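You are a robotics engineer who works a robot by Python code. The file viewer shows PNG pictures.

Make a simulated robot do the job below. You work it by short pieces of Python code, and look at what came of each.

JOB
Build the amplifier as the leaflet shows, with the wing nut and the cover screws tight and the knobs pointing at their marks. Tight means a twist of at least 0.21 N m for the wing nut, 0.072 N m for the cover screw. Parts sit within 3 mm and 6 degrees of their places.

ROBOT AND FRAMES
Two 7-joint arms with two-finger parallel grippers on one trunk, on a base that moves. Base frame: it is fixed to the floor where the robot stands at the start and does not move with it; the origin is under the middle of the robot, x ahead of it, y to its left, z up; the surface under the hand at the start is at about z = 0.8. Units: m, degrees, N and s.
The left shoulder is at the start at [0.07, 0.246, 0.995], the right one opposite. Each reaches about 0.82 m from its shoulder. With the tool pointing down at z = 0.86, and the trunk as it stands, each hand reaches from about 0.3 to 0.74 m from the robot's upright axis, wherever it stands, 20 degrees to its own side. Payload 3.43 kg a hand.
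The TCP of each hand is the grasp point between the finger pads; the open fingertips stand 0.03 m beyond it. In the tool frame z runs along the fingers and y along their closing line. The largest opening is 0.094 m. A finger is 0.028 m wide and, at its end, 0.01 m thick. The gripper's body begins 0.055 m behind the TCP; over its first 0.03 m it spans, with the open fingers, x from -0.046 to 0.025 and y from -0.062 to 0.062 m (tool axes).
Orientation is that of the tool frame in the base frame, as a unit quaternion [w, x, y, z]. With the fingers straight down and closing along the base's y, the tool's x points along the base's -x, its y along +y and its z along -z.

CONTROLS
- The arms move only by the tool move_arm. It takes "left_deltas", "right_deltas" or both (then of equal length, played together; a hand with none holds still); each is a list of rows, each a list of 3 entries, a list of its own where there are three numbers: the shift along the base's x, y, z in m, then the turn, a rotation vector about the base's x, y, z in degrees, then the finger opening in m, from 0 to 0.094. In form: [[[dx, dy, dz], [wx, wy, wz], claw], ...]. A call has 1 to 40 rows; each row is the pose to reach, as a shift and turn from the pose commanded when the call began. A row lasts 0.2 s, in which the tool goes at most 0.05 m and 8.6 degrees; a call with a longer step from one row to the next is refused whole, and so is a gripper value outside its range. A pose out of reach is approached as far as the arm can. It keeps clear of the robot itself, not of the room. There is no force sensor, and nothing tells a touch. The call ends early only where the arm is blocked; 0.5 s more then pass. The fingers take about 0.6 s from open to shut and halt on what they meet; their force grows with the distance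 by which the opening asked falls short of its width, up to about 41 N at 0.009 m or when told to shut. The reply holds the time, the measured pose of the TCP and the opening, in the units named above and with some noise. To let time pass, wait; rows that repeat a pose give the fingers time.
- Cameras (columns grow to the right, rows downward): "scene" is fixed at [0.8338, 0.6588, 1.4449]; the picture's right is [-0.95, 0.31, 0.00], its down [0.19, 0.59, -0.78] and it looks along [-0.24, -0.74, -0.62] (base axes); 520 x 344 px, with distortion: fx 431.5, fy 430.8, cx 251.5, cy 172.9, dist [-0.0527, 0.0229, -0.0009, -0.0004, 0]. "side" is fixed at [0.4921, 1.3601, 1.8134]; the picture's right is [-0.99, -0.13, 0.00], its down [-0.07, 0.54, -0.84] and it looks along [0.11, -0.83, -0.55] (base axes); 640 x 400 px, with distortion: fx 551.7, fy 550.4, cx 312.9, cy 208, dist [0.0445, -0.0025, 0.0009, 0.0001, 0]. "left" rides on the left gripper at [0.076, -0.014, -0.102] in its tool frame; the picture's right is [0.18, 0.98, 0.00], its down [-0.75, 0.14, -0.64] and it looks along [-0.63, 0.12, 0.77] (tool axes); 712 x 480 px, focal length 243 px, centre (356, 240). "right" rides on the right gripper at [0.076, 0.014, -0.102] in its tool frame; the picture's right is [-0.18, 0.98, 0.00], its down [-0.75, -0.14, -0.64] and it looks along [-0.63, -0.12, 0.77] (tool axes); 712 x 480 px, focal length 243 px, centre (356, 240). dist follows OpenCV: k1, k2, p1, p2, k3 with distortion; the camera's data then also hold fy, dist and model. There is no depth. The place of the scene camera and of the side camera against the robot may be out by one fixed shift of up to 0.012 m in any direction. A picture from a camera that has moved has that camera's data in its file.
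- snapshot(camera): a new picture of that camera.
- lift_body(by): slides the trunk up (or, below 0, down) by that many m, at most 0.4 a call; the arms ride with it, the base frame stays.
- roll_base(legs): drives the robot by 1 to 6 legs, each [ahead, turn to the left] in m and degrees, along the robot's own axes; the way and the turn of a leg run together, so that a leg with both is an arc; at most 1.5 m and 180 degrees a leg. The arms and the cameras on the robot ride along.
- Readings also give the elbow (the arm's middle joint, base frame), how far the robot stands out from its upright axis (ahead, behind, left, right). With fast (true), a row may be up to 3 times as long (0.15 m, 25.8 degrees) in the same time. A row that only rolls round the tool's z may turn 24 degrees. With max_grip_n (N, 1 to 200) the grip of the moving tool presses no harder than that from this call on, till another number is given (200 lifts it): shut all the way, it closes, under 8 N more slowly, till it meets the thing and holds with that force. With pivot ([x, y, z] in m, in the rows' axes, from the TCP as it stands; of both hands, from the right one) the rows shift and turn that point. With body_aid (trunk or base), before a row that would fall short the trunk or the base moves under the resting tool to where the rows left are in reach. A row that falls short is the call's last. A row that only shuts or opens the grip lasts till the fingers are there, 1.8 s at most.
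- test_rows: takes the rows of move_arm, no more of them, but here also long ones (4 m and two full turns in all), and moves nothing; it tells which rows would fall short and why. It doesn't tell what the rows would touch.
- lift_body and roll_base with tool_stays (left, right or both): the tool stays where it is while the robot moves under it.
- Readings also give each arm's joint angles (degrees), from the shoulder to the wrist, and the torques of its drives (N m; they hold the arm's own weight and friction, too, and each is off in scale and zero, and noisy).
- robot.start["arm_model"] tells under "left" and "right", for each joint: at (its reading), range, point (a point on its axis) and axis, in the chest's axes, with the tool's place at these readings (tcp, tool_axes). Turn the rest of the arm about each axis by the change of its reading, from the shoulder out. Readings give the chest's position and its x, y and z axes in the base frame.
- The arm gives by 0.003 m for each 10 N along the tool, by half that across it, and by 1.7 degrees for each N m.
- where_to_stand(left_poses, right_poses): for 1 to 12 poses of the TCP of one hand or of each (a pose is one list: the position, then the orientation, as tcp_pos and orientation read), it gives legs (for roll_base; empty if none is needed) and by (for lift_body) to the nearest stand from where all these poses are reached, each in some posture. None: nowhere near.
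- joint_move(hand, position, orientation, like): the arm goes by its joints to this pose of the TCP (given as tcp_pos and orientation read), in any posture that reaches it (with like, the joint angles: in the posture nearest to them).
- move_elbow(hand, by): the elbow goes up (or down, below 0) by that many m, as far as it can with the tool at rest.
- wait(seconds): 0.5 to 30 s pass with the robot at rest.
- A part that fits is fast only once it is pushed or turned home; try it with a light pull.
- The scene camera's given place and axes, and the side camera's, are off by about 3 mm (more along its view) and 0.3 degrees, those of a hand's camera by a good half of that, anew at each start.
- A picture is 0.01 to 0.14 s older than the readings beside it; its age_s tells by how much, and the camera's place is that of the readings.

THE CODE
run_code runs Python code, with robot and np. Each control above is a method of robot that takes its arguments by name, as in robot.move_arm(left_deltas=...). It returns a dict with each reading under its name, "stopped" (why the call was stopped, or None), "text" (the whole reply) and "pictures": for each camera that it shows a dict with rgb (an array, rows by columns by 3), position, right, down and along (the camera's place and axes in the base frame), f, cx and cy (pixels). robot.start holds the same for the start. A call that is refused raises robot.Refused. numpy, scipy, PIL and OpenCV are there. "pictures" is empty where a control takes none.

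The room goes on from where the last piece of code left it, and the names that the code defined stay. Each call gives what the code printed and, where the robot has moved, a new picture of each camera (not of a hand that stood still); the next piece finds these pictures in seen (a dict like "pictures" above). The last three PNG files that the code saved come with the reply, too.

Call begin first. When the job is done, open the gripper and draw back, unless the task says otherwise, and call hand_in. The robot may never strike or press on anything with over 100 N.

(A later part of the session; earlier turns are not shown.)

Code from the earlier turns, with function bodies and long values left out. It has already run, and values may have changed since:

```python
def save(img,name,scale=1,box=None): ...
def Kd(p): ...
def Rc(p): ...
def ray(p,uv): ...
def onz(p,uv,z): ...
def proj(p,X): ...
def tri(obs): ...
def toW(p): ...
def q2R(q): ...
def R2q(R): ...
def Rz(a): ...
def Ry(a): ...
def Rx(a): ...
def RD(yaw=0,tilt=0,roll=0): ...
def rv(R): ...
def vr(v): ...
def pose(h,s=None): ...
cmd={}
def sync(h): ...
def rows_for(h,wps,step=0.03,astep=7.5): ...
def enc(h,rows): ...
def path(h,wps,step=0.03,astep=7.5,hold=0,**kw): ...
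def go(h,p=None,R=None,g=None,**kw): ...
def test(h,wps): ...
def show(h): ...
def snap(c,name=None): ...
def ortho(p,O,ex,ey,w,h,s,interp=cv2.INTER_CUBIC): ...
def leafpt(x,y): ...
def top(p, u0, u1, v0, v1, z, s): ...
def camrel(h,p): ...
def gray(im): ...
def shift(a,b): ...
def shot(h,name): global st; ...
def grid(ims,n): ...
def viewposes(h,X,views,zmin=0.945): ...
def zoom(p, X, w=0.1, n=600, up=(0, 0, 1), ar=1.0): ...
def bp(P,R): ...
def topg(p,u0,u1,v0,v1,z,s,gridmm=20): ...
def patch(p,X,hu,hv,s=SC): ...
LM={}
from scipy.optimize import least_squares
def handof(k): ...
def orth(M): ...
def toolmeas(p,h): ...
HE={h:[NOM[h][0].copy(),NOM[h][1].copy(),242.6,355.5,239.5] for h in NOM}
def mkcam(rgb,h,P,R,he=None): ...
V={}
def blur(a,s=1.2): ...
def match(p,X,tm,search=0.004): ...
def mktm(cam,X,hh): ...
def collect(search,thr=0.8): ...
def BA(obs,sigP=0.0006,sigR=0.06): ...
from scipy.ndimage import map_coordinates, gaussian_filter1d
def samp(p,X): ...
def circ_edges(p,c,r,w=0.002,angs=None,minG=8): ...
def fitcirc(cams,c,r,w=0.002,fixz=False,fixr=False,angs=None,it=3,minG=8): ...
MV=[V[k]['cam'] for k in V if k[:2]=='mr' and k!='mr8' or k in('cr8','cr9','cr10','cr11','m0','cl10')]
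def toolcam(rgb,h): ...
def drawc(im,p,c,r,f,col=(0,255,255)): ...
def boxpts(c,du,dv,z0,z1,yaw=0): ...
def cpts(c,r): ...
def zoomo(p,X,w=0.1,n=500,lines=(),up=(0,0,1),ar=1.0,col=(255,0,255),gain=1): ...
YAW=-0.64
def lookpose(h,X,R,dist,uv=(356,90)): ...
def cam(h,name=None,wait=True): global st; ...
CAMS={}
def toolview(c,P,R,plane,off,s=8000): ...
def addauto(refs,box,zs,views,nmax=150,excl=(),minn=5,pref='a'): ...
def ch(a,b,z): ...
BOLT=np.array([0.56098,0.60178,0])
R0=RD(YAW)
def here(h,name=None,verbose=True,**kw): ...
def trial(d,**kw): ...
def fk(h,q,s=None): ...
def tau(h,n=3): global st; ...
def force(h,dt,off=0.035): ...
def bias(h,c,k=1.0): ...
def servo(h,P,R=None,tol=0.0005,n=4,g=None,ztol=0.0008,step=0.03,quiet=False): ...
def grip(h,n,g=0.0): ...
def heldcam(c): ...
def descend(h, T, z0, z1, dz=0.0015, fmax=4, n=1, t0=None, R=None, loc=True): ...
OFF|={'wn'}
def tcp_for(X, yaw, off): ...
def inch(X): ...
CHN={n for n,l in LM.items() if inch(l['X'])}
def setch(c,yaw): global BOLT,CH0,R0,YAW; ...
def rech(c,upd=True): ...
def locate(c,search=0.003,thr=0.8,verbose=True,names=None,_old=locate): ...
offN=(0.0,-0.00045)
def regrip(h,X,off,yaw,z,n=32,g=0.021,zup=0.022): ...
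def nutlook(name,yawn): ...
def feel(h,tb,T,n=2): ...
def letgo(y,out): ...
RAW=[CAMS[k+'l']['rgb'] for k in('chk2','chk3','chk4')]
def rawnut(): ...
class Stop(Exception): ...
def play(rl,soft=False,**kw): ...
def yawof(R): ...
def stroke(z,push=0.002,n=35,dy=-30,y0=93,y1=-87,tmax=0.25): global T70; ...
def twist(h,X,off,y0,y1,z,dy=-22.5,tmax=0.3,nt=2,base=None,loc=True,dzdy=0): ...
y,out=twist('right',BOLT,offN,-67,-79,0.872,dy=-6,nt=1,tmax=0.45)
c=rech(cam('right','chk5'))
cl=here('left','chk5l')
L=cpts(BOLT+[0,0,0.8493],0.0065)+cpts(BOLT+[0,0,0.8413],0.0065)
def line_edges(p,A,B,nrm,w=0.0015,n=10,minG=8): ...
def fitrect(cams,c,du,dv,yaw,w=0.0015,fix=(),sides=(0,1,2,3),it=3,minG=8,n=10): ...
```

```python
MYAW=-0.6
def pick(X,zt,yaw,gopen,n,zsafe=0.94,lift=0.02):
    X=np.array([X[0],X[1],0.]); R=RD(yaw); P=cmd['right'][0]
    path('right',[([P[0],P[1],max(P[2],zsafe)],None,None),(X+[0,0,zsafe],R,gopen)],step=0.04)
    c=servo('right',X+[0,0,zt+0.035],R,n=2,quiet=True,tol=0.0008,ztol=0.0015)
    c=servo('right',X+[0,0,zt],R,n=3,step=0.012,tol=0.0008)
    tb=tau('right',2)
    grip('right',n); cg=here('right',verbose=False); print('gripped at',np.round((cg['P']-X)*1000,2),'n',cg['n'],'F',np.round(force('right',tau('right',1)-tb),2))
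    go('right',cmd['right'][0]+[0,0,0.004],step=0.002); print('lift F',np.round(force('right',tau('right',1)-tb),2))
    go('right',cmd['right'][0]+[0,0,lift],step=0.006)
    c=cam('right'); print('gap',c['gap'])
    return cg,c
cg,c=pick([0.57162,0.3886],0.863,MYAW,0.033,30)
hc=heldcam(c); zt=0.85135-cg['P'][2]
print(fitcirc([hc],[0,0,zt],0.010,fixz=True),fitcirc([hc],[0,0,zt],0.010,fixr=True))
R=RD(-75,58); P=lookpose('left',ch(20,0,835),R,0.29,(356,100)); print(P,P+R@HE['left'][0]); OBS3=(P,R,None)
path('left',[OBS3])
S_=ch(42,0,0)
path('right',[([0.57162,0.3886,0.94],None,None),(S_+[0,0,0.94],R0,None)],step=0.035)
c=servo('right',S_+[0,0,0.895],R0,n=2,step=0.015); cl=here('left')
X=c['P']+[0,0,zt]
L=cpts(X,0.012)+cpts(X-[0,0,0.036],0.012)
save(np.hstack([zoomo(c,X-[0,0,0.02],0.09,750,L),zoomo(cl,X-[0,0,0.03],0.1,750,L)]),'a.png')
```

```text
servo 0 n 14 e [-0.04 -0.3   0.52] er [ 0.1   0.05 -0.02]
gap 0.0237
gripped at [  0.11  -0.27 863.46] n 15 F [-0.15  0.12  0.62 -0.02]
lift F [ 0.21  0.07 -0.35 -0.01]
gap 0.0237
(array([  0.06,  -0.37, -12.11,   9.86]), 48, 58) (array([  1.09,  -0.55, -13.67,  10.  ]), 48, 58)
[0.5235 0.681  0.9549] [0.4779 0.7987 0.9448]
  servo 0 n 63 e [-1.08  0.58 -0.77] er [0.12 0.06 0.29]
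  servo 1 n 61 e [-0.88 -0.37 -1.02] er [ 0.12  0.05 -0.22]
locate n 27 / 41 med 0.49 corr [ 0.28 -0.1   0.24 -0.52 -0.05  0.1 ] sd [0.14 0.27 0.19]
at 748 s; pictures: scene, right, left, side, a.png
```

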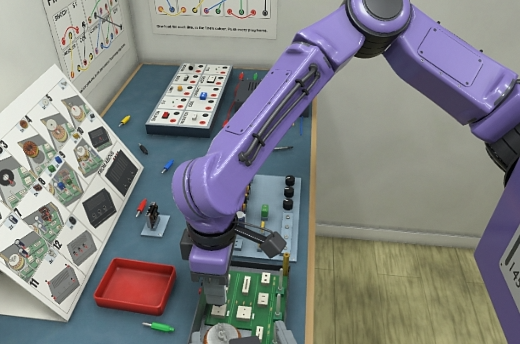

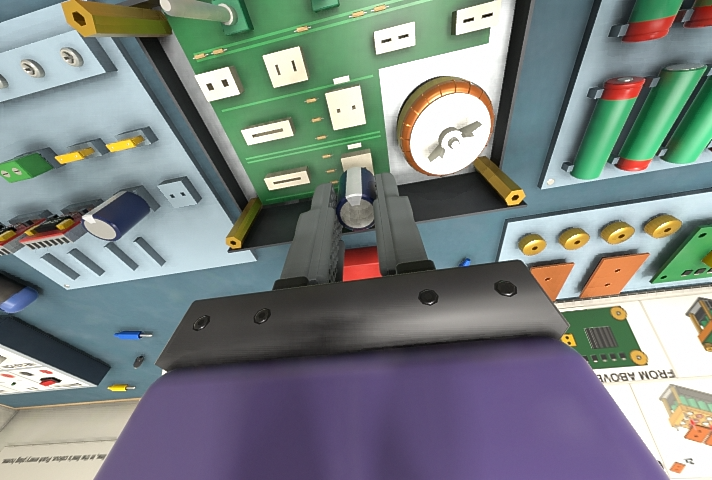

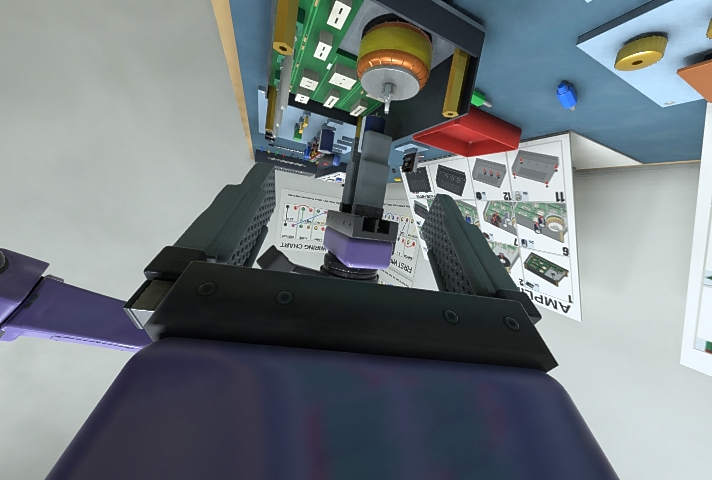

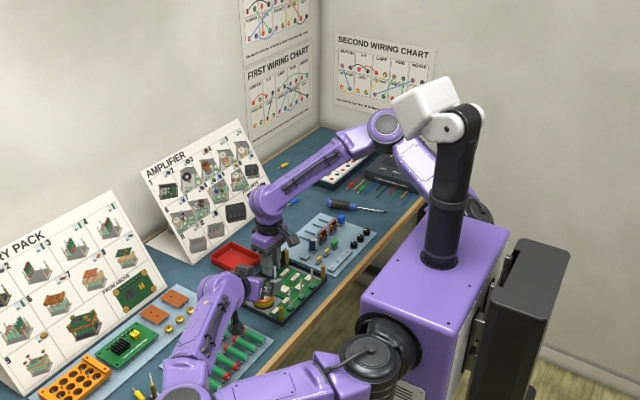

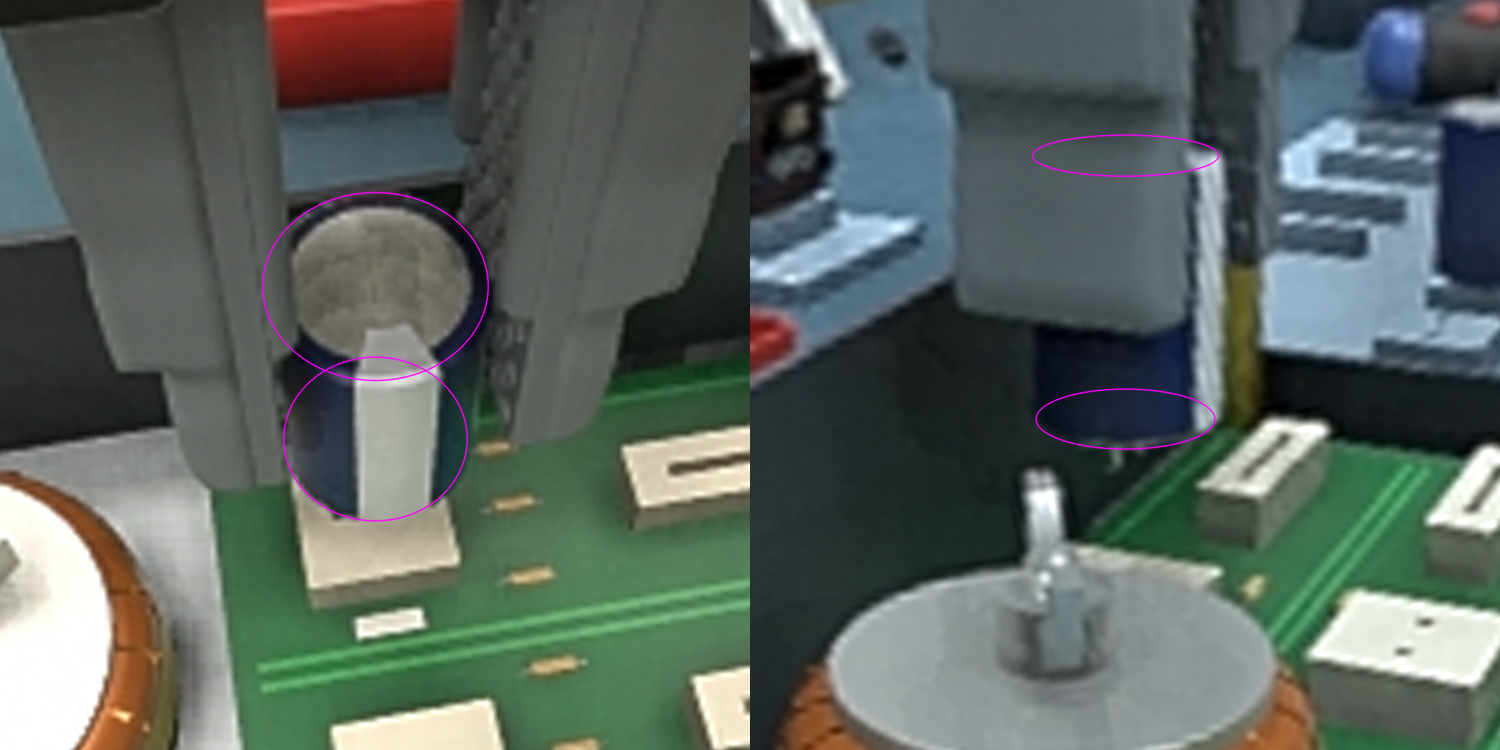

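```python
off=(0.0,-0.00038)
T=tcp_for(S_,YAW,off)
c=servo('right',T+[0,0,0.878],R0,n=6,tol=0.00045)
tb=tau('right',3)
c,F=descend('right',T,0.878,0.866,dz=0.002,fmax=5,t0=tb)
```

```text
servo 0 n 55 e [-0.02  1.06 -0.55] er [ 0.1   0.05 -0.22]
  servo 1 n 55 e [0.22 0.39 0.05] er [-0.3   0.02  0.19]
  z 876.0 at [  0.09   0.45 876.09] F [-0.74  0.17  0.84  0.02] gap 0.0237
  z 874.0 at [  0.09  -0.08 875.04] F [-0.64  0.63  2.21  0.02] gap 0.0237
  z 872.0 at [ -0.02  -0.36 874.42] F [-0.74  0.94  5.13  0.01] gap 0.0237
at 755 s; pictures: scene, right, side
```

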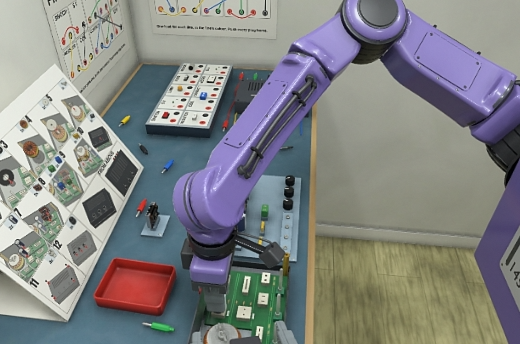

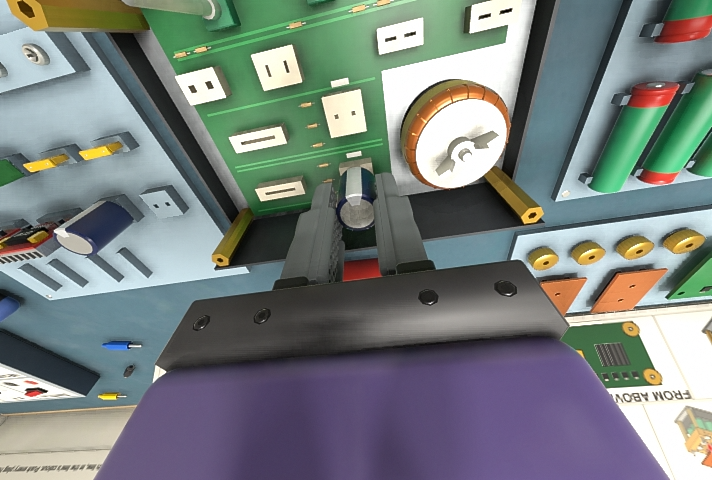

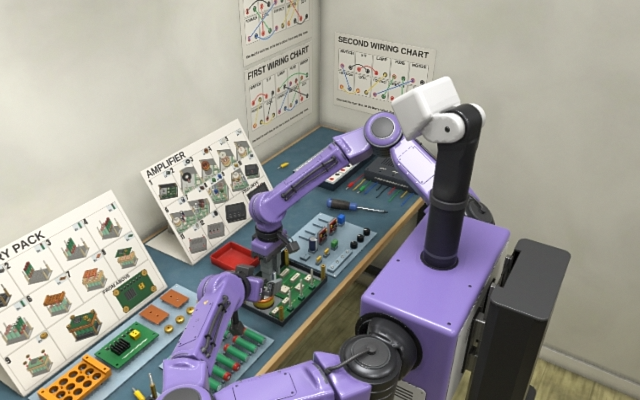

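```python
c,F=descend('right',T,0.872,0.862,dz=0.0015,fmax=16,t0=tb)
cl=here('left')
X=c['P']+[0,0,zt]
L=cpts(X,0.012)+cpts(X-[0,0,0.036],0.012)
save(np.hstack([zoomo(c,X-[0,0,0.02],0.09,750,L),zoomo(cl,X-[0,0,0.03],0.1,750,L)]),'a.png')
```

```text
z 870.5 at [ -0.03  -0.19 873.9 ] F [-0.77 -0.67  7.47  0.05] gap 0.0237
  z 869.0 at [ -0.11  -0.36 873.15] F [-0.99  0.39  8.36  0.04] gap 0.0237
  z 867.5 at [ -0.12  -0.36 873.03] F [-0.82  0.4   9.8   0.01] gap 0.0237
  z 866.0 at [  0.07  -0.11 872.05] F [-3.32  0.08 12.66  0.02] gap 0.0237
  z 864.5 at [ -0.06  -0.12 869.44] F [-1.01  0.4  10.26  0.02] gap 0.0237
  z 863.0 at [ -0.07  -0.13 869.43] F [-1.3   0.53 12.49  0.02] gap 0.0237
  z 862.0 at [ -0.1   -0.06 869.41] F [-0.05 -1.6  14.6   0.01] gap 0.0237
locate n 29 / 42 med 0.42 corr [ 0.02 -0.21  0.32 -0.43  0.04  0.6 ] sd [0.14 0.27 0.19]
at 762 s; pictures: scene, right, side, a.png
```

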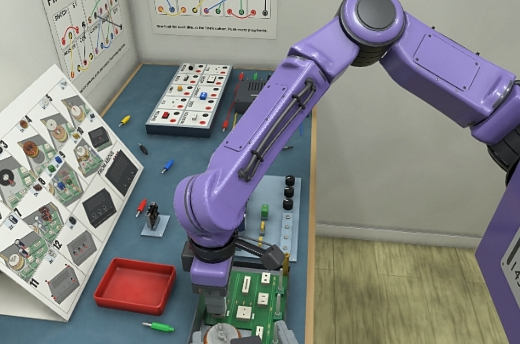

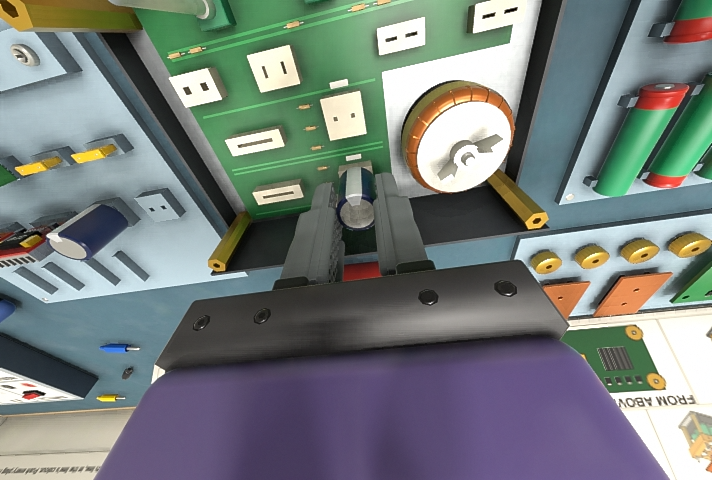

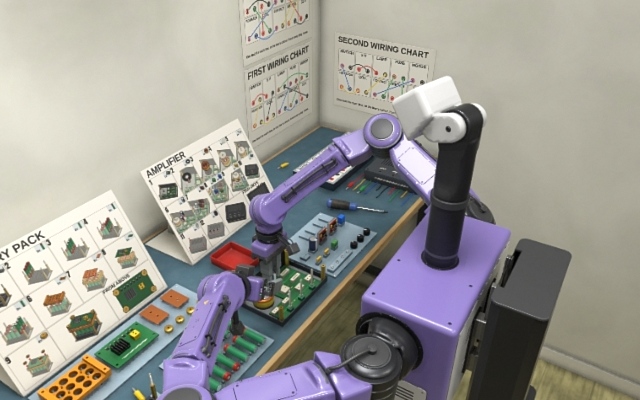

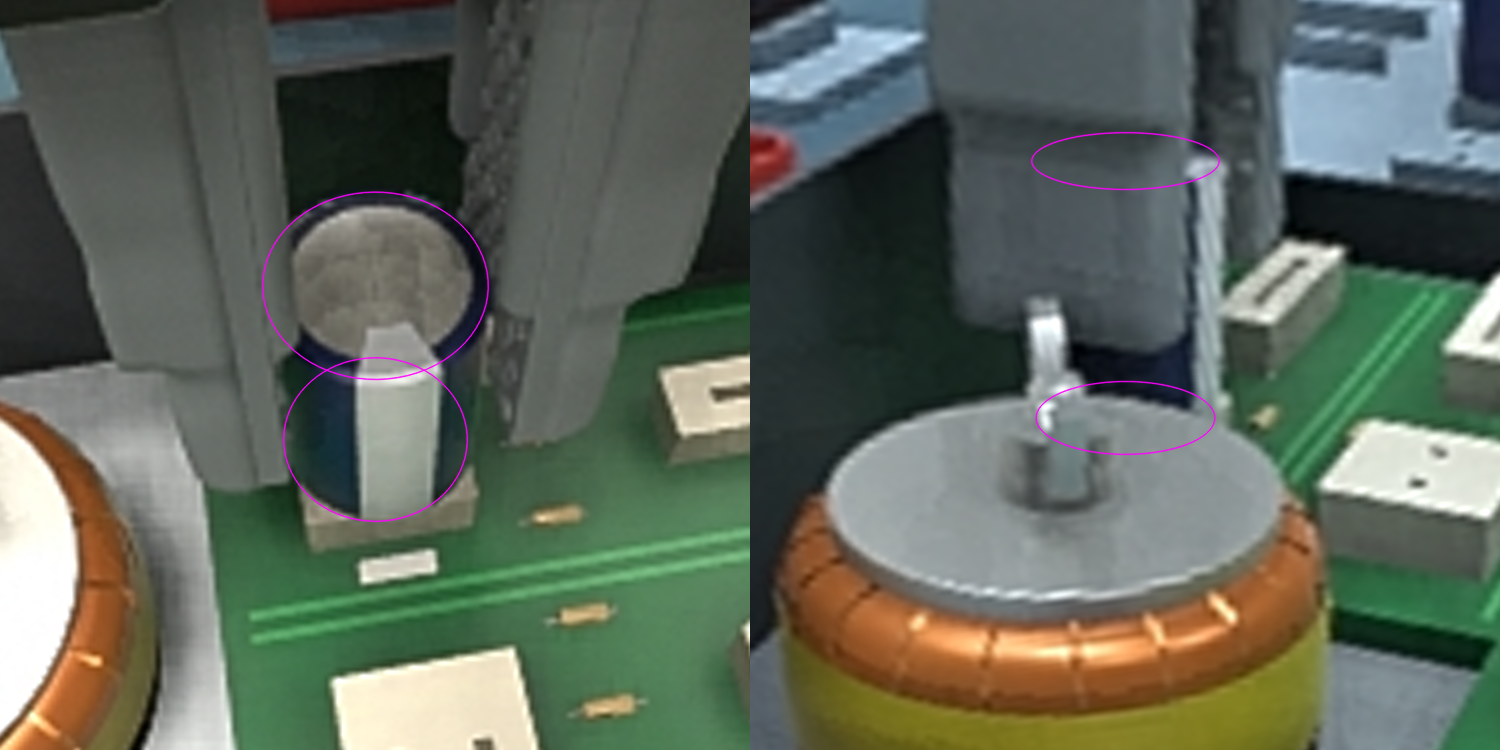

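```python
def pulltest(T,zs,tb,gopen,up=0.0018):
    go('right',T+[0,0,zs]); c,F=feel('right',tb,T,1)
    z=zs
    for i in range(3):
        z+=up if i==0 else 0.001
        go('right',T+[0,0,z]); c,F=feel('right',tb,T,1)
        if F[2]<-2 or c['P'][2]>zs+0.001: break
    go('right',T+[0,0,zs-0.001]); c,F=feel('right',tb,T,1)
    go('right',None,None,gopen,hold=2)
    go('right',T+[0,0,0.92],step=0.015)
def insert(S_,off,zs,yaw=None,pin=0.006,fmax=18,over=0.0085):
    yaw=YAW if yaw is None else yaw
    T=tcp_for(S_,yaw,off); R=RD(yaw)
    c=servo('right',T+[0,0,zs+pin+0.012],R,n=2,step=0.015,quiet=True)
    c=servo('right',T+[0,0,zs+pin+0.0025],R,n=6,tol=0.00045)
    tb=tau('right',3)
    c,F=descend('right',T,zs+pin+0.0025,zs-over,dz=0.002,fmax=fmax,t0=tb)
    print('seat error mm',round((c['P'][2]-zs)*1000,2))
    return T,tb,c
pulltest(T,0.8694,tb,0.031)
OFF|={n for n in CHN if np.linalg.norm(LM[n]['L'][:2]-[0.042,0])<0.02}
cg,c=pick([0.57114,0.34656],0.863,MYAW,0.033,30); OFF|={'cap2'}
hc=heldcam(c); zt=0.85135-cg['P'][2]
print(fitcirc([hc],[0,0,zt],0.010,fixz=True))
S_=ch(0,0,0)
path('right',[([0.57114,0.34656,0.94],None,None),(S_+[0,0,0.94],R0,None)],step=0.035)
c=rech(cam('right'))
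```

```text
cmd [  0.    0.  869.4] n 50 at [ -0.06  -0.27 869.45] F [1.61 2.21 0.52 0.02] gap 0.0237
cmd [  0.    0.  871.2] n 51 at [ -0.    -0.29 869.42] F [ 2.55  3.07 -3.74  0.03] gap 0.0237
cmd [  0.    0.  868.4] n 51 at [ -0.12  -0.26 869.43] F [1.82 2.1  2.52 0.03] gap 0.0237
  servo 0 n 12 e [ 0.61  1.28 -0.02] er [-0.1  -0.13  0.35]
  servo 1 n 12 e [ 0.05 -0.31  0.6 ] er [-0.03 -0.18 -0.16]
gap 0.0238
gripped at [  0.37  -0.23 863.53] n 13 F [-0.02  0.03  0.89 -0.02]
lift F [-0.24  0.24  0.31 -0.03]
gap 0.0238
(array([ -0.32,  -0.5 , -12.18,   9.85]), 50, 56)
chassis moved [-0.13 -0.11  0.  ] yaw 0.0 n 57 17
at 785 s; pictures: scene, right, side
```

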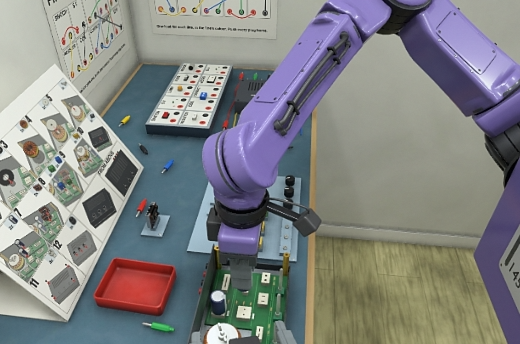

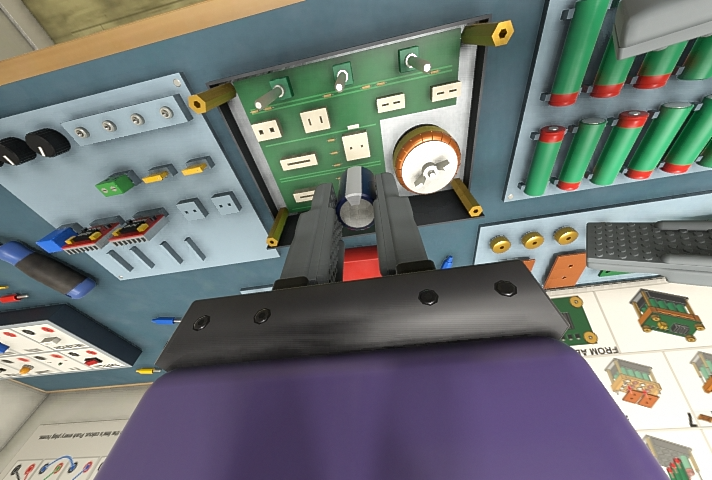

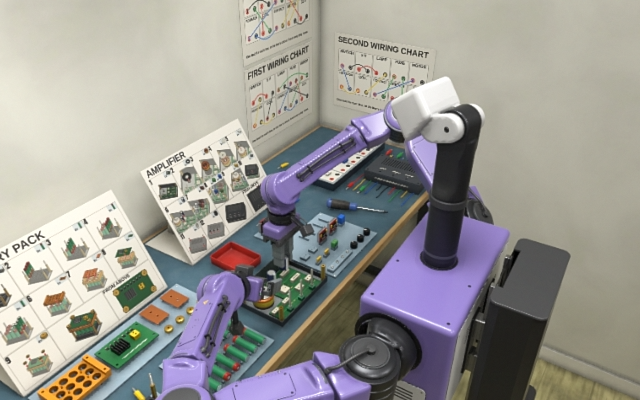

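```python
zs=cg['P'][2]+0.00595
T,tb,c=insert(ch(0,0,0),(-0.0003,-0.00035),zs)
if abs(c['P'][2]-zs)<0.0006: pulltest(T,c['P'][2],tb,0.031)
```

```text
servo 0 n 44 e [ 0.28 -0.24  0.59] er [ 0.15 -0.03  0.18]
  z 876.0 at [ -0.01  -0.35 876.65] F [ 1.67 -0.06  1.44 -0.02] gap 0.0238
  z 874.0 at [  0.18   0.44 875.16] F [ 3.05 -0.04  2.54 -0.05] gap 0.0238
  z 872.0 at [  0.13   0.51 874.48] F [ 2.74 -0.41  5.1  -0.05] gap 0.0238
  z 870.0 at [ -0.09   0.72 874.09] F [ 2.34 -0.92  9.91 -0.04] gap 0.0238
  z 868.0 at [ -0.1    0.51 873.26] F [ 2.22 -2.12 13.17 -0.02] gap 0.0238
  z 866.0 at [ -0.13   0.32 872.59] F [ 1.41 -2.74 15.2  -0.03] gap 0.0238
  z 864.0 at [ -0.2    0.24 869.52] F [ 3.94 -1.18 12.52 -0.09] gap 0.0238
  z 862.0 at [ -0.24   0.25 869.46] F [ 4.04 -1.99 17.92 -0.03] gap 0.0238
  z 861.0 at [ -0.25   0.26 869.46] F [ 4.2  -1.93 17.71 -0.02] gap 0.0238
seat error mm -0.02
cmd [  0.    0.  869.5] n 41 at [ -0.24   0.31 869.49] F [ 6.23 -1.07  1.39 -0.03] gap 0.0238
cmd [  0.    0.  871.3] n 42 at [ -0.21   0.3  869.51] F [ 6.77 -0.68 -3.87 -0.04] gap 0.0238
cmd [  0.    0.  868.5] n 41 at [ -0.18   0.36 869.53] F [ 4.68 -1.75  2.93 -0.04] gap 0.0238
at 806 s; pictures: scene, right, side
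```

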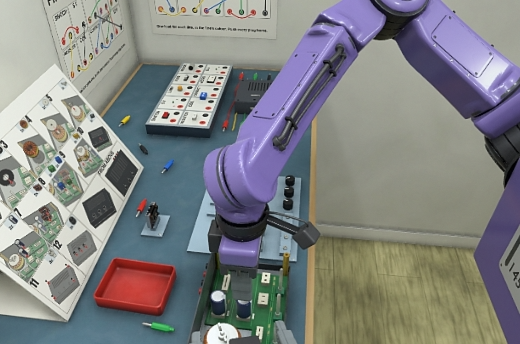

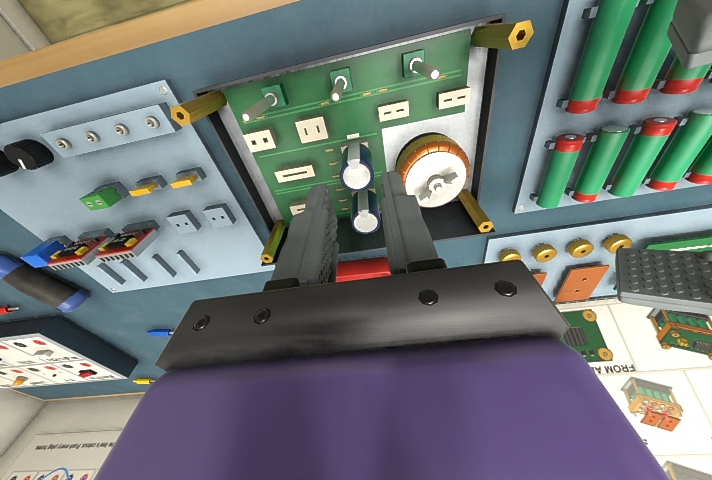

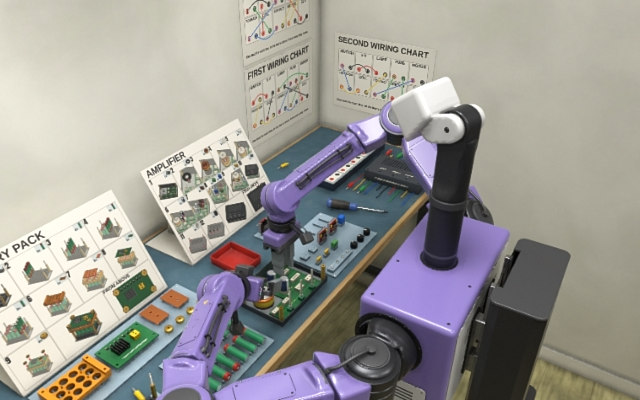

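```python
OFF|={n for n in CHN if np.linalg.norm(LM[n]['L'][:2]-[0.0,0])<0.02}
go('right',ch(10,-30,935)); c=rech(cam('right'))
print(fitcirc([c],ch(0,0,857.3),0.01,fixz=True),ch(0,0,0),fitcirc([c],ch(42,0,857.3),0.01,fixz=True),ch(42,0,0))
cg,c=pick([0.5684,0.29449],0.863,MYAW,0.047,35); OFF|={'mod1'}
hc=heldcam(c); zt=0.85145-cg['P'][2]
fr=fitrect([hc],[0.0049,-0.0004,zt],0.00824,0.0402,0,fix=('z','du','dv'),sides=(0,1,3),n=30); print(fr)
S_=ch(40,-56,0)
path('right',[([0.5684,0.29449,0.94],None,None),(S_+[0,0,0.94],R0,None)],step=0.035)
c=servo('right',S_+[0,0,0.90],R0,n=2,step=0.015); cl=here('left')
def modlines(P,yaw,o,zt):
    q=lambda a:P+Rz(yaw)@np.array([o[0]+a,o[1],0])
    z=P[2]+zt
    return boxpts(q(0.00493),0.00824,0.0402,z-0.03,z,yaw)+boxpts(q(0),0.0016,0.024,z-0.042,z-0.036,yaw)
L=modlines(c['P'],YAW,(fr[0][0]/1000-0.00493,fr[0][1]/1000),zt)
X=c['P']+[0,0,zt]
save(np.hstack([zoomo(c,X-[0,0,0.02],0.09,750,L),zoomo(cl,X-[0,0,0.03],0.1,750,L)]),'a.png')
```

```text
chassis moved [-0.01 -0.03  0.  ] yaw 0.0 n 46 14
(array([536.75, 542.77, 857.3 ,  10.  ]), 55, 54) [0.5367 0.5423 0.    ] (array([578.74, 542.14, 857.3 ,   9.55]), 23, 34) [0.5787 0.5417 0.    ]
  servo 0 n 8 e [-1.09  0.56  0.65] er [-0.09 -0.29  0.02]
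  servo 1 n 7 e [ 0.12  0.74 -0.66] er [-0.11 -0.26  0.02]
gap 0.0389
gripped at [  0.38   0.28 862.68] n 6 F [-0.05  0.02 -0.69  0.02]
lift F [-0.24 -0.    0.05  0.1 ]
gap 0.0389
(array([  5.25,   1.27, -11.23,   8.24,  40.2 ,  -0.14]), 67, 76)
  servo 0 n 34 e [-0.07  0.74  0.72] er [ 0.12  0.26 -0.31]
  servo 1 n 34 e [-0.08  0.73  0.82] er [ 0.13  0.26 -0.31]
locate n 21 / 30 med 0.51 corr [-0.71  0.03 -0.1  -0.6   0.07 -0.09] sd [0.14 0.3  0.22]
at 826 s; pictures: scene, right, side, a.png
```

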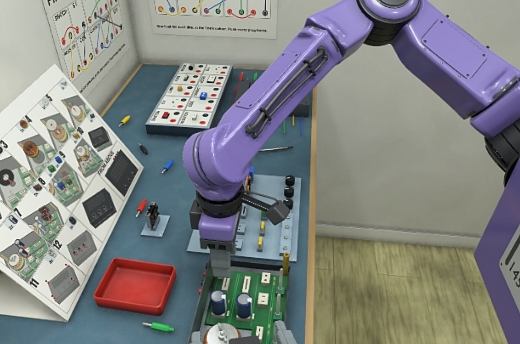

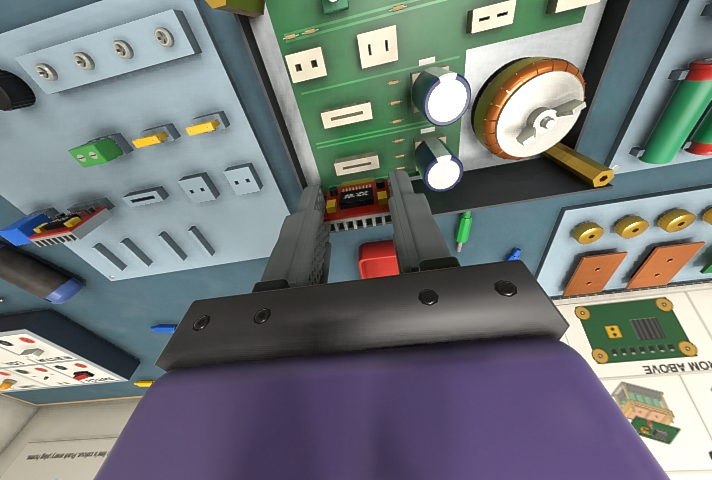

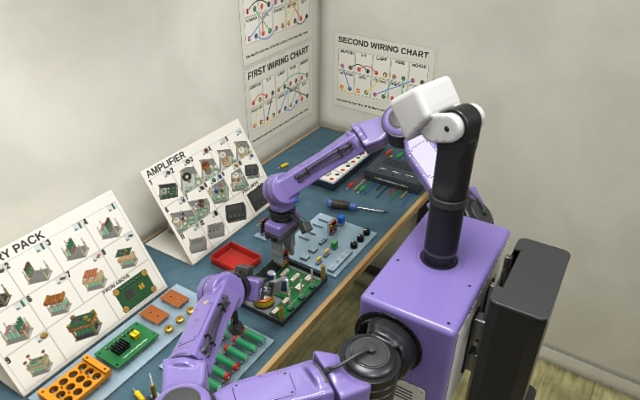

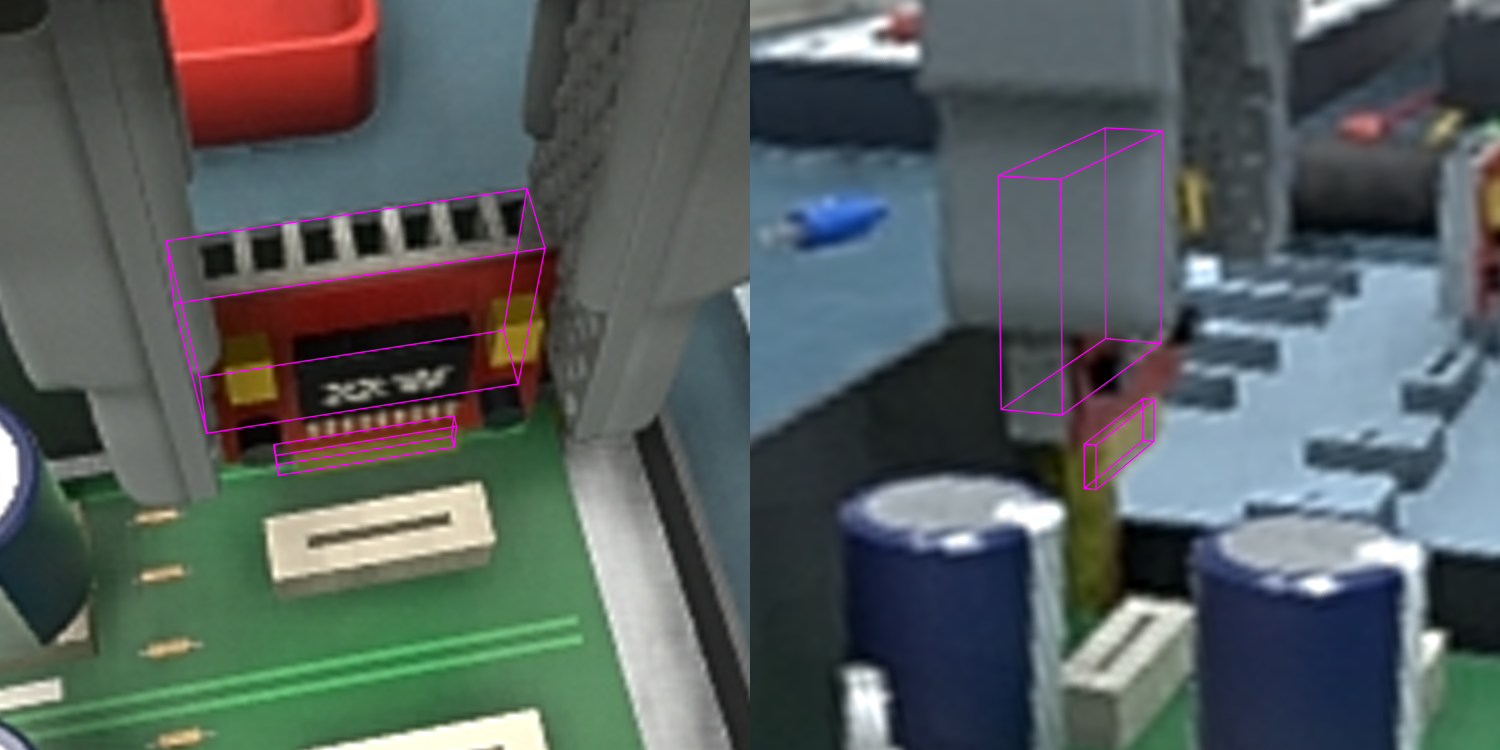

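```python
zs=cg['P'][2]+0.00595
T,tb,c=insert(ch(40,-56,0),(0.0,-0.00035),zs,pin=0.007,fmax=20,over=0.01)
X=c['P']+[0,0,zt]; cl=here('left')
L=modlines(c['P'],YAW,(0,-0.00035),zt)
save(np.hstack([zoomo(c,X-[0,0,0.02],0.09,750,L),zoomo(cl,X-[0,0,0.03],0.1,750,L)]),'a.png')
```

```text
servo 0 n 26 e [0.11 0.22 0.38] er [ 0.04 -0.15 -0.23]
  z 876.1 at [  0.42  -0.57 877.11] F [ 0.21 -0.18 -0.6   0.03] gap 0.0389
  z 874.1 at [  0.23  -0.34 875.22] F [-0.65  0.19  0.93  0.03] gap 0.0389
  z 872.1 at [ -0.06  -0.33 874.3 ] F [0.98 0.14 2.85 0.  ] gap 0.0389
  z 870.1 at [  0.01  -0.6  873.69] F [-0.31  0.75  4.45  0.01] gap 0.0389
  z 868.1 at [  0.01  -0.59 872.71] F [-0.56  0.66  8.91 -0.  ] gap 0.0389
  z 866.1 at [  0.12  -0.56 872.37] F [-2.44 -0.18 11.68  0.05] gap 0.0389
  z 864.1 at [  0.13  -0.42 871.34] F [-0.66  1.57 13.38  0.01] gap 0.0389
  z 862.1 at [  0.31  -0.27 868.07] F [-2.42  0.38 11.64 -0.03] gap 0.0389
  z 860.1 at [  0.06  -0.08 867.96] F [-0.9  -1.07 16.02 -0.01] gap 0.0389
  z 858.6 at [  0.15  -0.07 867.93] F [-2.63 -1.53 16.99 -0.02] gap 0.0389
seat error mm -0.69
locate n 19 / 26 med 0.46 corr [ 0.42  0.1   0.3  -0.39 -0.03  0.39] sd [0.14 0.28 0.2 ]
at 842 s; pictures: scene, right, side, a.png
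```

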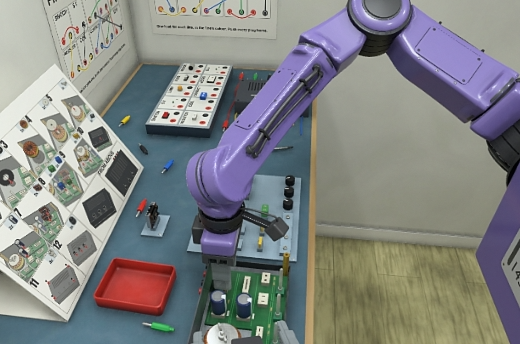

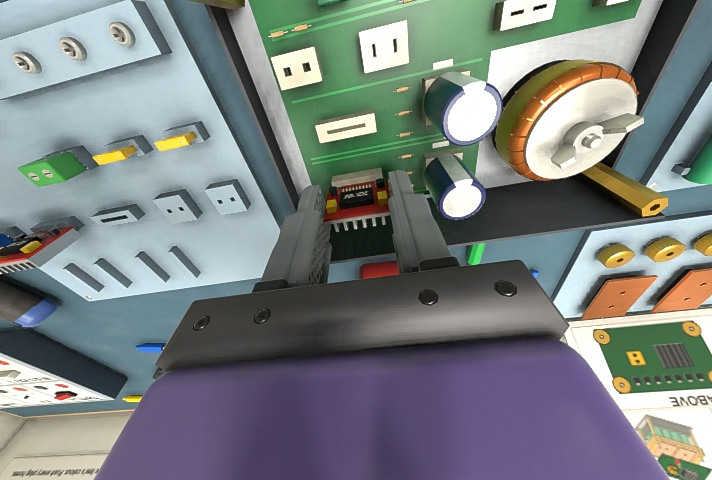

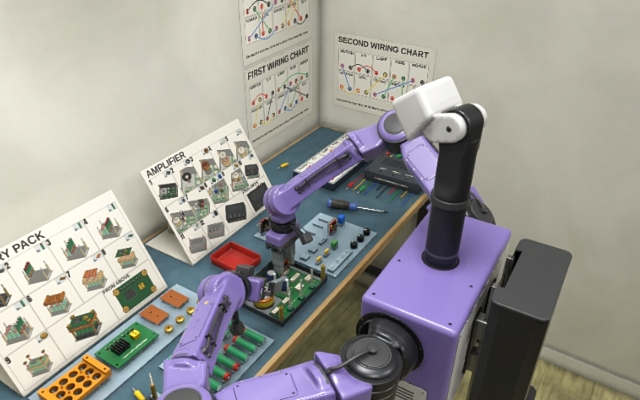

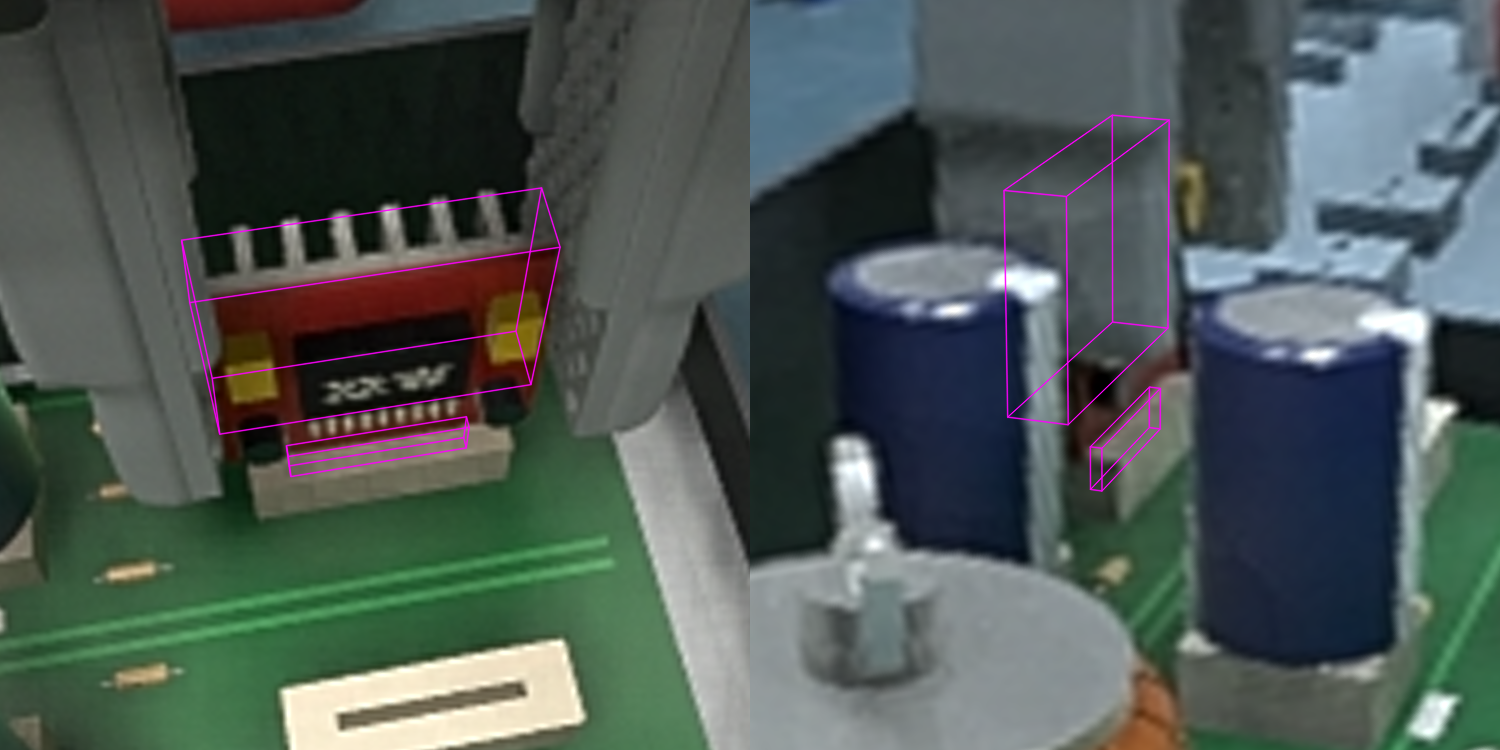

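```python
pulltest(T,c['P'][2],tb,0.046)
OFF|={n for n in CHN if abs(LM[n]['L'][0]-0.04)<0.014 and abs(LM[n]['L'][1]+0.056)<0.025}
go('right',ch(10,-30,935)); c=rech(cam('right'))
cg,c=pick([0.56775,0.23651],0.863,MYAW,0.047,35)
hc=heldcam(c); zt=0.85145-cg['P'][2]
fr=fitrect([hc],[0.0049,-0.0004,zt],0.00824,0.0402,0,fix=('z','du','dv','v'),sides=(0,1),n=30); print(fr)
S_=ch(4,-56,0)
path('right',[([0.56775,0.23651,0.94],None,None),(S_+[0,0,0.94],R0,None)],step=0.035)
c=servo('right',S_+[0,0,0.90],R0,n=2,step=0.015); cl=here('left')
L=modlines(c['P'],YAW,(fr[0][0]/1000-0.00493,-0.00035),zt)
X=c['P']+[0,0,zt]
save(np.hstack([zoomo(c,X-[0,0,0.02],0.09,750,L),zoomo(cl,X-[0,0,0.03],0.1,750,L)]),'a.png')
```

```text
cmd [  0.    0.  867.9] n 24 at [  0.32  -0.32 868.11] F [-0.66  3.74 -0.71 -0.03] gap 0.0389
cmd [  0.    0.  869.7] n 24 at [  0.38  -0.26 868.09] F [-0.02  2.72 -4.43 -0.01] gap 0.0389
cmd [  0.    0.  866.9] n 24 at [  0.35  -0.26 868.06] F [-0.56  2.33 -0.21 -0.01] gap 0.0389
chassis moved [0.02 0.05 0.  ] yaw 0.02 n 43 13
  servo 0 n 2 e [ 0.83 -2.72  1.6 ] er [ 0.01 -0.08  0.16]
  servo 1 n 3 e [-0.02  0.13 -0.87] er [-0.05  0.4  -0.39]
  servo 2 n 3 e [-0.06 -1.   -0.91] er [ 0.06 -0.06  0.15]
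gap 0.0389
gripped at [  0.07  -0.25 862.29] n 4 F [ 0.02 -0.18  0.36 -0.03]
lift F [-0.08 -0.08  0.16 -0.02]
gap 0.0389
(array([  5.2 ,  -0.4 , -10.84,   8.24,  40.2 ,  -0.39]), 44, 47)
  servo 0 n 42 e [ 0.78 -0.24  0.81] er [ 0.11  0.09 -0.17]
  servo 1 n 42 e [ 0.85 -0.22 -0.45] er [ 0.14  0.08 -0.15]
locate n 13 / 22 med 0.45 corr [-0.12  0.12  0.26 -0.35  0.02  0.08] sd [0.14 0.28 0.19]
at 870 s; pictures: scene, right, side, a.png
```

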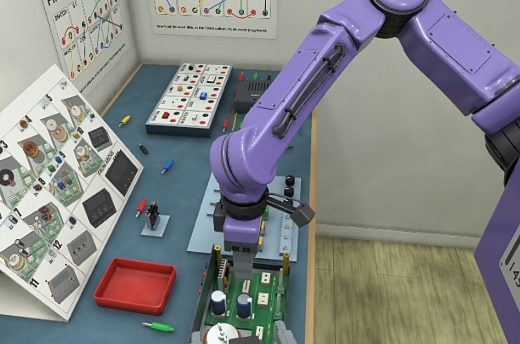

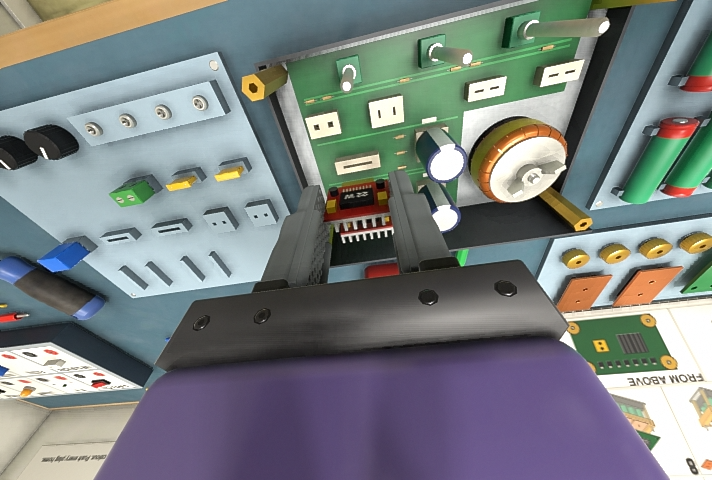

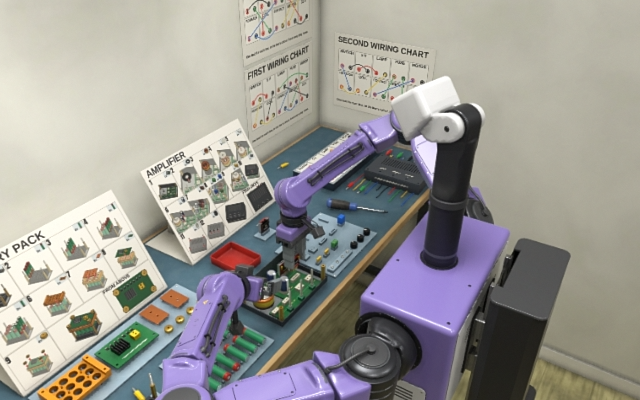

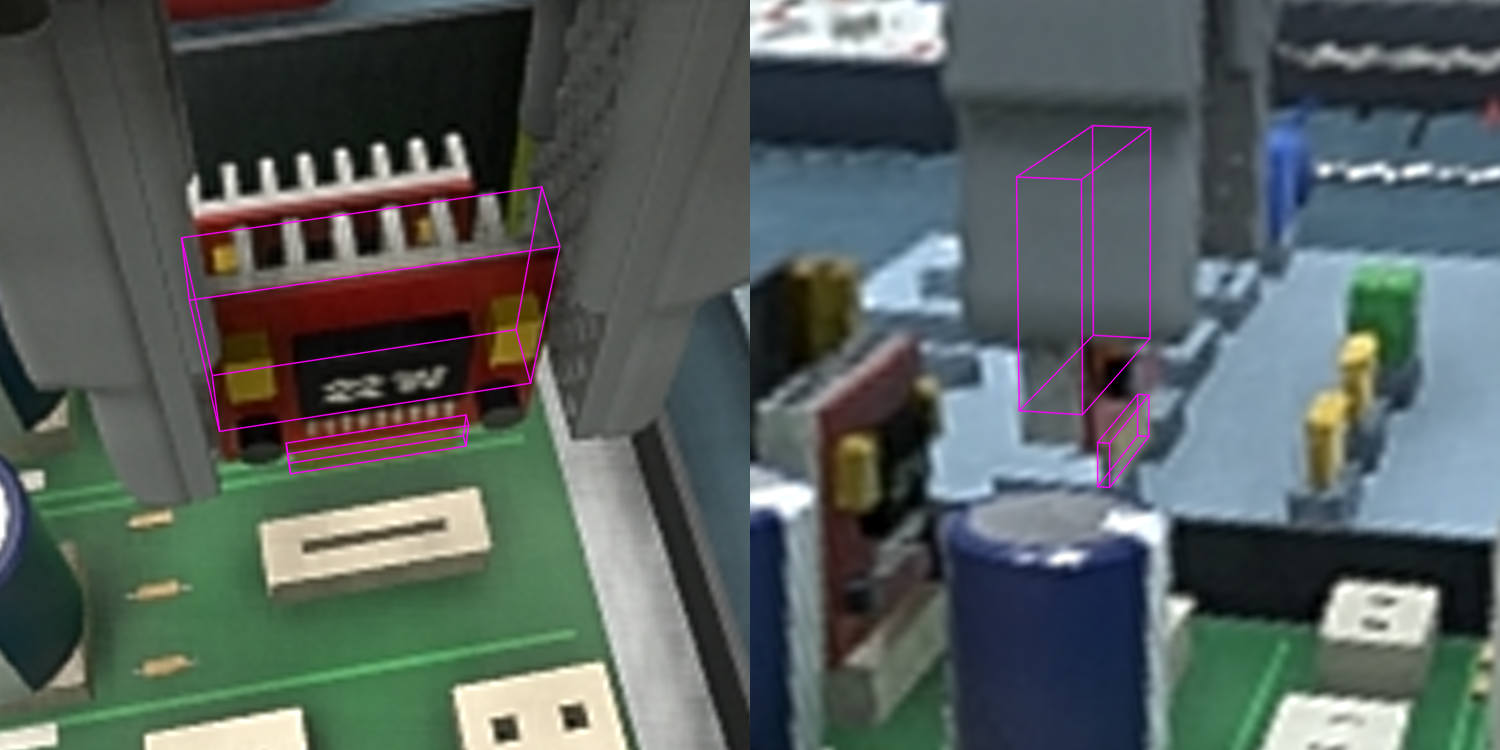

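```python
zs=cg['P'][2]+0.00595
T,tb,c=insert(ch(4,-56,0),(-0.0001,-0.0002),zs,pin=0.007,fmax=20,over=0.01)
assert abs(c['P'][2]-zs)<0.001
pulltest(T,c['P'][2],tb,0.046)
OFF|={n for n in CHN if abs(LM[n]['L'][0]-0.004)<0.014 and abs(LM[n]['L'][1]+0.056)<0.025}
go('right',ch(10,-30,935)); c=rech(cam('right','mods')); CAMS['mods']=c
for a in(40,4): print(fitrect([c],ch(a+4.93,-56,857.4),0.00824,0.0402,YAW,fix=('du','dv'),n=30),ch(a+4.93,-56,857.4))
cg,c=pick([0.52441,0.30115],0.8505,MYAW,0.028,35); OFF|={'ter'}
hc=heldcam(c); zt=0.83247-cg['P'][2]
fr=fitrect([hc],[0.0,-0.0004,zt],0.01263,0.02065,0,fix=('z','du','dv','v'),sides=(0,1),n=20); print(fr)
save(zoomo(hc,[0,0,zt-0.008],0.06,750,boxpts([fr[0][0]/1000,-0.00035],0.01263,0.02065,zt-0.017,zt)),'a.png')
```

```text
servo 0 n 30 e [-0.87 -0.51  0.56] er [-0.44  0.    0.34]
  servo 1 n 31 e [-0.86  0.27  0.34] er [ 0.11  0.06 -0.18]
  servo 2 n 32 e [-0.68  0.29  0.07] er [ 0.1   0.05 -0.16]
  servo 3 n 30 e [ 0.54  0.47 -0.33] er [ 0.09  0.11 -0.15]
  servo 4 n 31 e [-0.2   0.55  0.28] er [-0.24 -0.34  0.23]
  servo 5 n 31 e [-0.19  0.5   0.22] er [-0.23 -0.33  0.25]
  z 875.7 at [ -0.24  -0.26 875.52] F [-1.05 -0.09 -0.43 -0.03] gap 0.0389
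  z 873.7 at [ -0.37  -0.09 874.32] F [-0.26  0.32  1.89  0.01] gap 0.0389
  z 871.7 at [ -0.24   0.07 873.55] F [-2.06 -0.57  4.8   0.01] gap 0.0389
  z 869.7 at [ -0.26   0.25 872.93] F [-2.37 -1.34  7.31  0.02] gap 0.0389
  z 867.7 at [ -0.51   0.42 872.1 ] F [-0.53 -1.25  8.89 -0.04] gap 0.0389
  z 865.7 at [ -0.35   0.43 871.39] F [-2.64 -0.45 12.35 -0.05] gap 0.0389
  z 863.7 at [ -0.37   0.49 870.9 ] F [-3.27 -0.96 14.82  0.  ] gap 0.0389
  z 861.7 at [ -0.33   0.52 867.73] F [-2.86 -0.6  12.23 -0.02] gap 0.0389
  z 859.7 at [ -0.23   0.48 867.71] F [-5.15  0.14 17.34 -0.02] gap 0.0389
  z 858.2 at [ -0.27   0.56 867.69] F [-5.09 -1.96 20.55  0.  ] gap 0.0389
seat error mm -0.55
cmd [  0.    0.  867.7] n 29 at [  0.05   0.51 867.7 ] F [-4.41  0.64  0.18  0.01] gap 0.0389
cmd [  0.    0.  869.5] n 28 at [  0.13   0.48 867.72] F [-3.9   1.69 -4.08 -0.02] gap 0.0389
cmd [  0.    0.  866.7] n 29 at [ -0.1    0.48 867.69] F [-2.57  1.21  2.63 -0.  ] gap 0.0389
chassis moved [ 0.01 -0.01  0.  ] yaw 0.01 n 40 13
(array([583.57, 485.04, 853.27,   8.24,  40.2 ,  -1.63]), 84, 111) [0.5808 0.4857 0.8574]
(array([544.74, 486.61, 857.52,   8.24,  40.2 ,  -0.71]), 107, 116) [0.5448 0.4862 0.8574]
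  servo 0 n 8 e [ 0.   -1.1  -0.03] er [ 0.39  0.07 -0.06]
  servo 1 n 9 e [ 1.18 -0.65 -0.21] er [-0.17  0.07 -0.06]
  servo 2 n 8 e [ 0.12  0.12 -0.31] er [-0.1   0.06 -0.04]
gap 0.0195
gripped at [  0.28   0.05 850.05] n 8 F [-0.12  0.02  0.33  0.01]
lift F [-0.32  0.12  0.97  0.07]
gap 0.0195
(array([  0.36,  -0.4 , -17.58,  12.63,  20.65,  -0.77]), 24, 38)
at 910 s; pictures: scene, right, side, a.png
```

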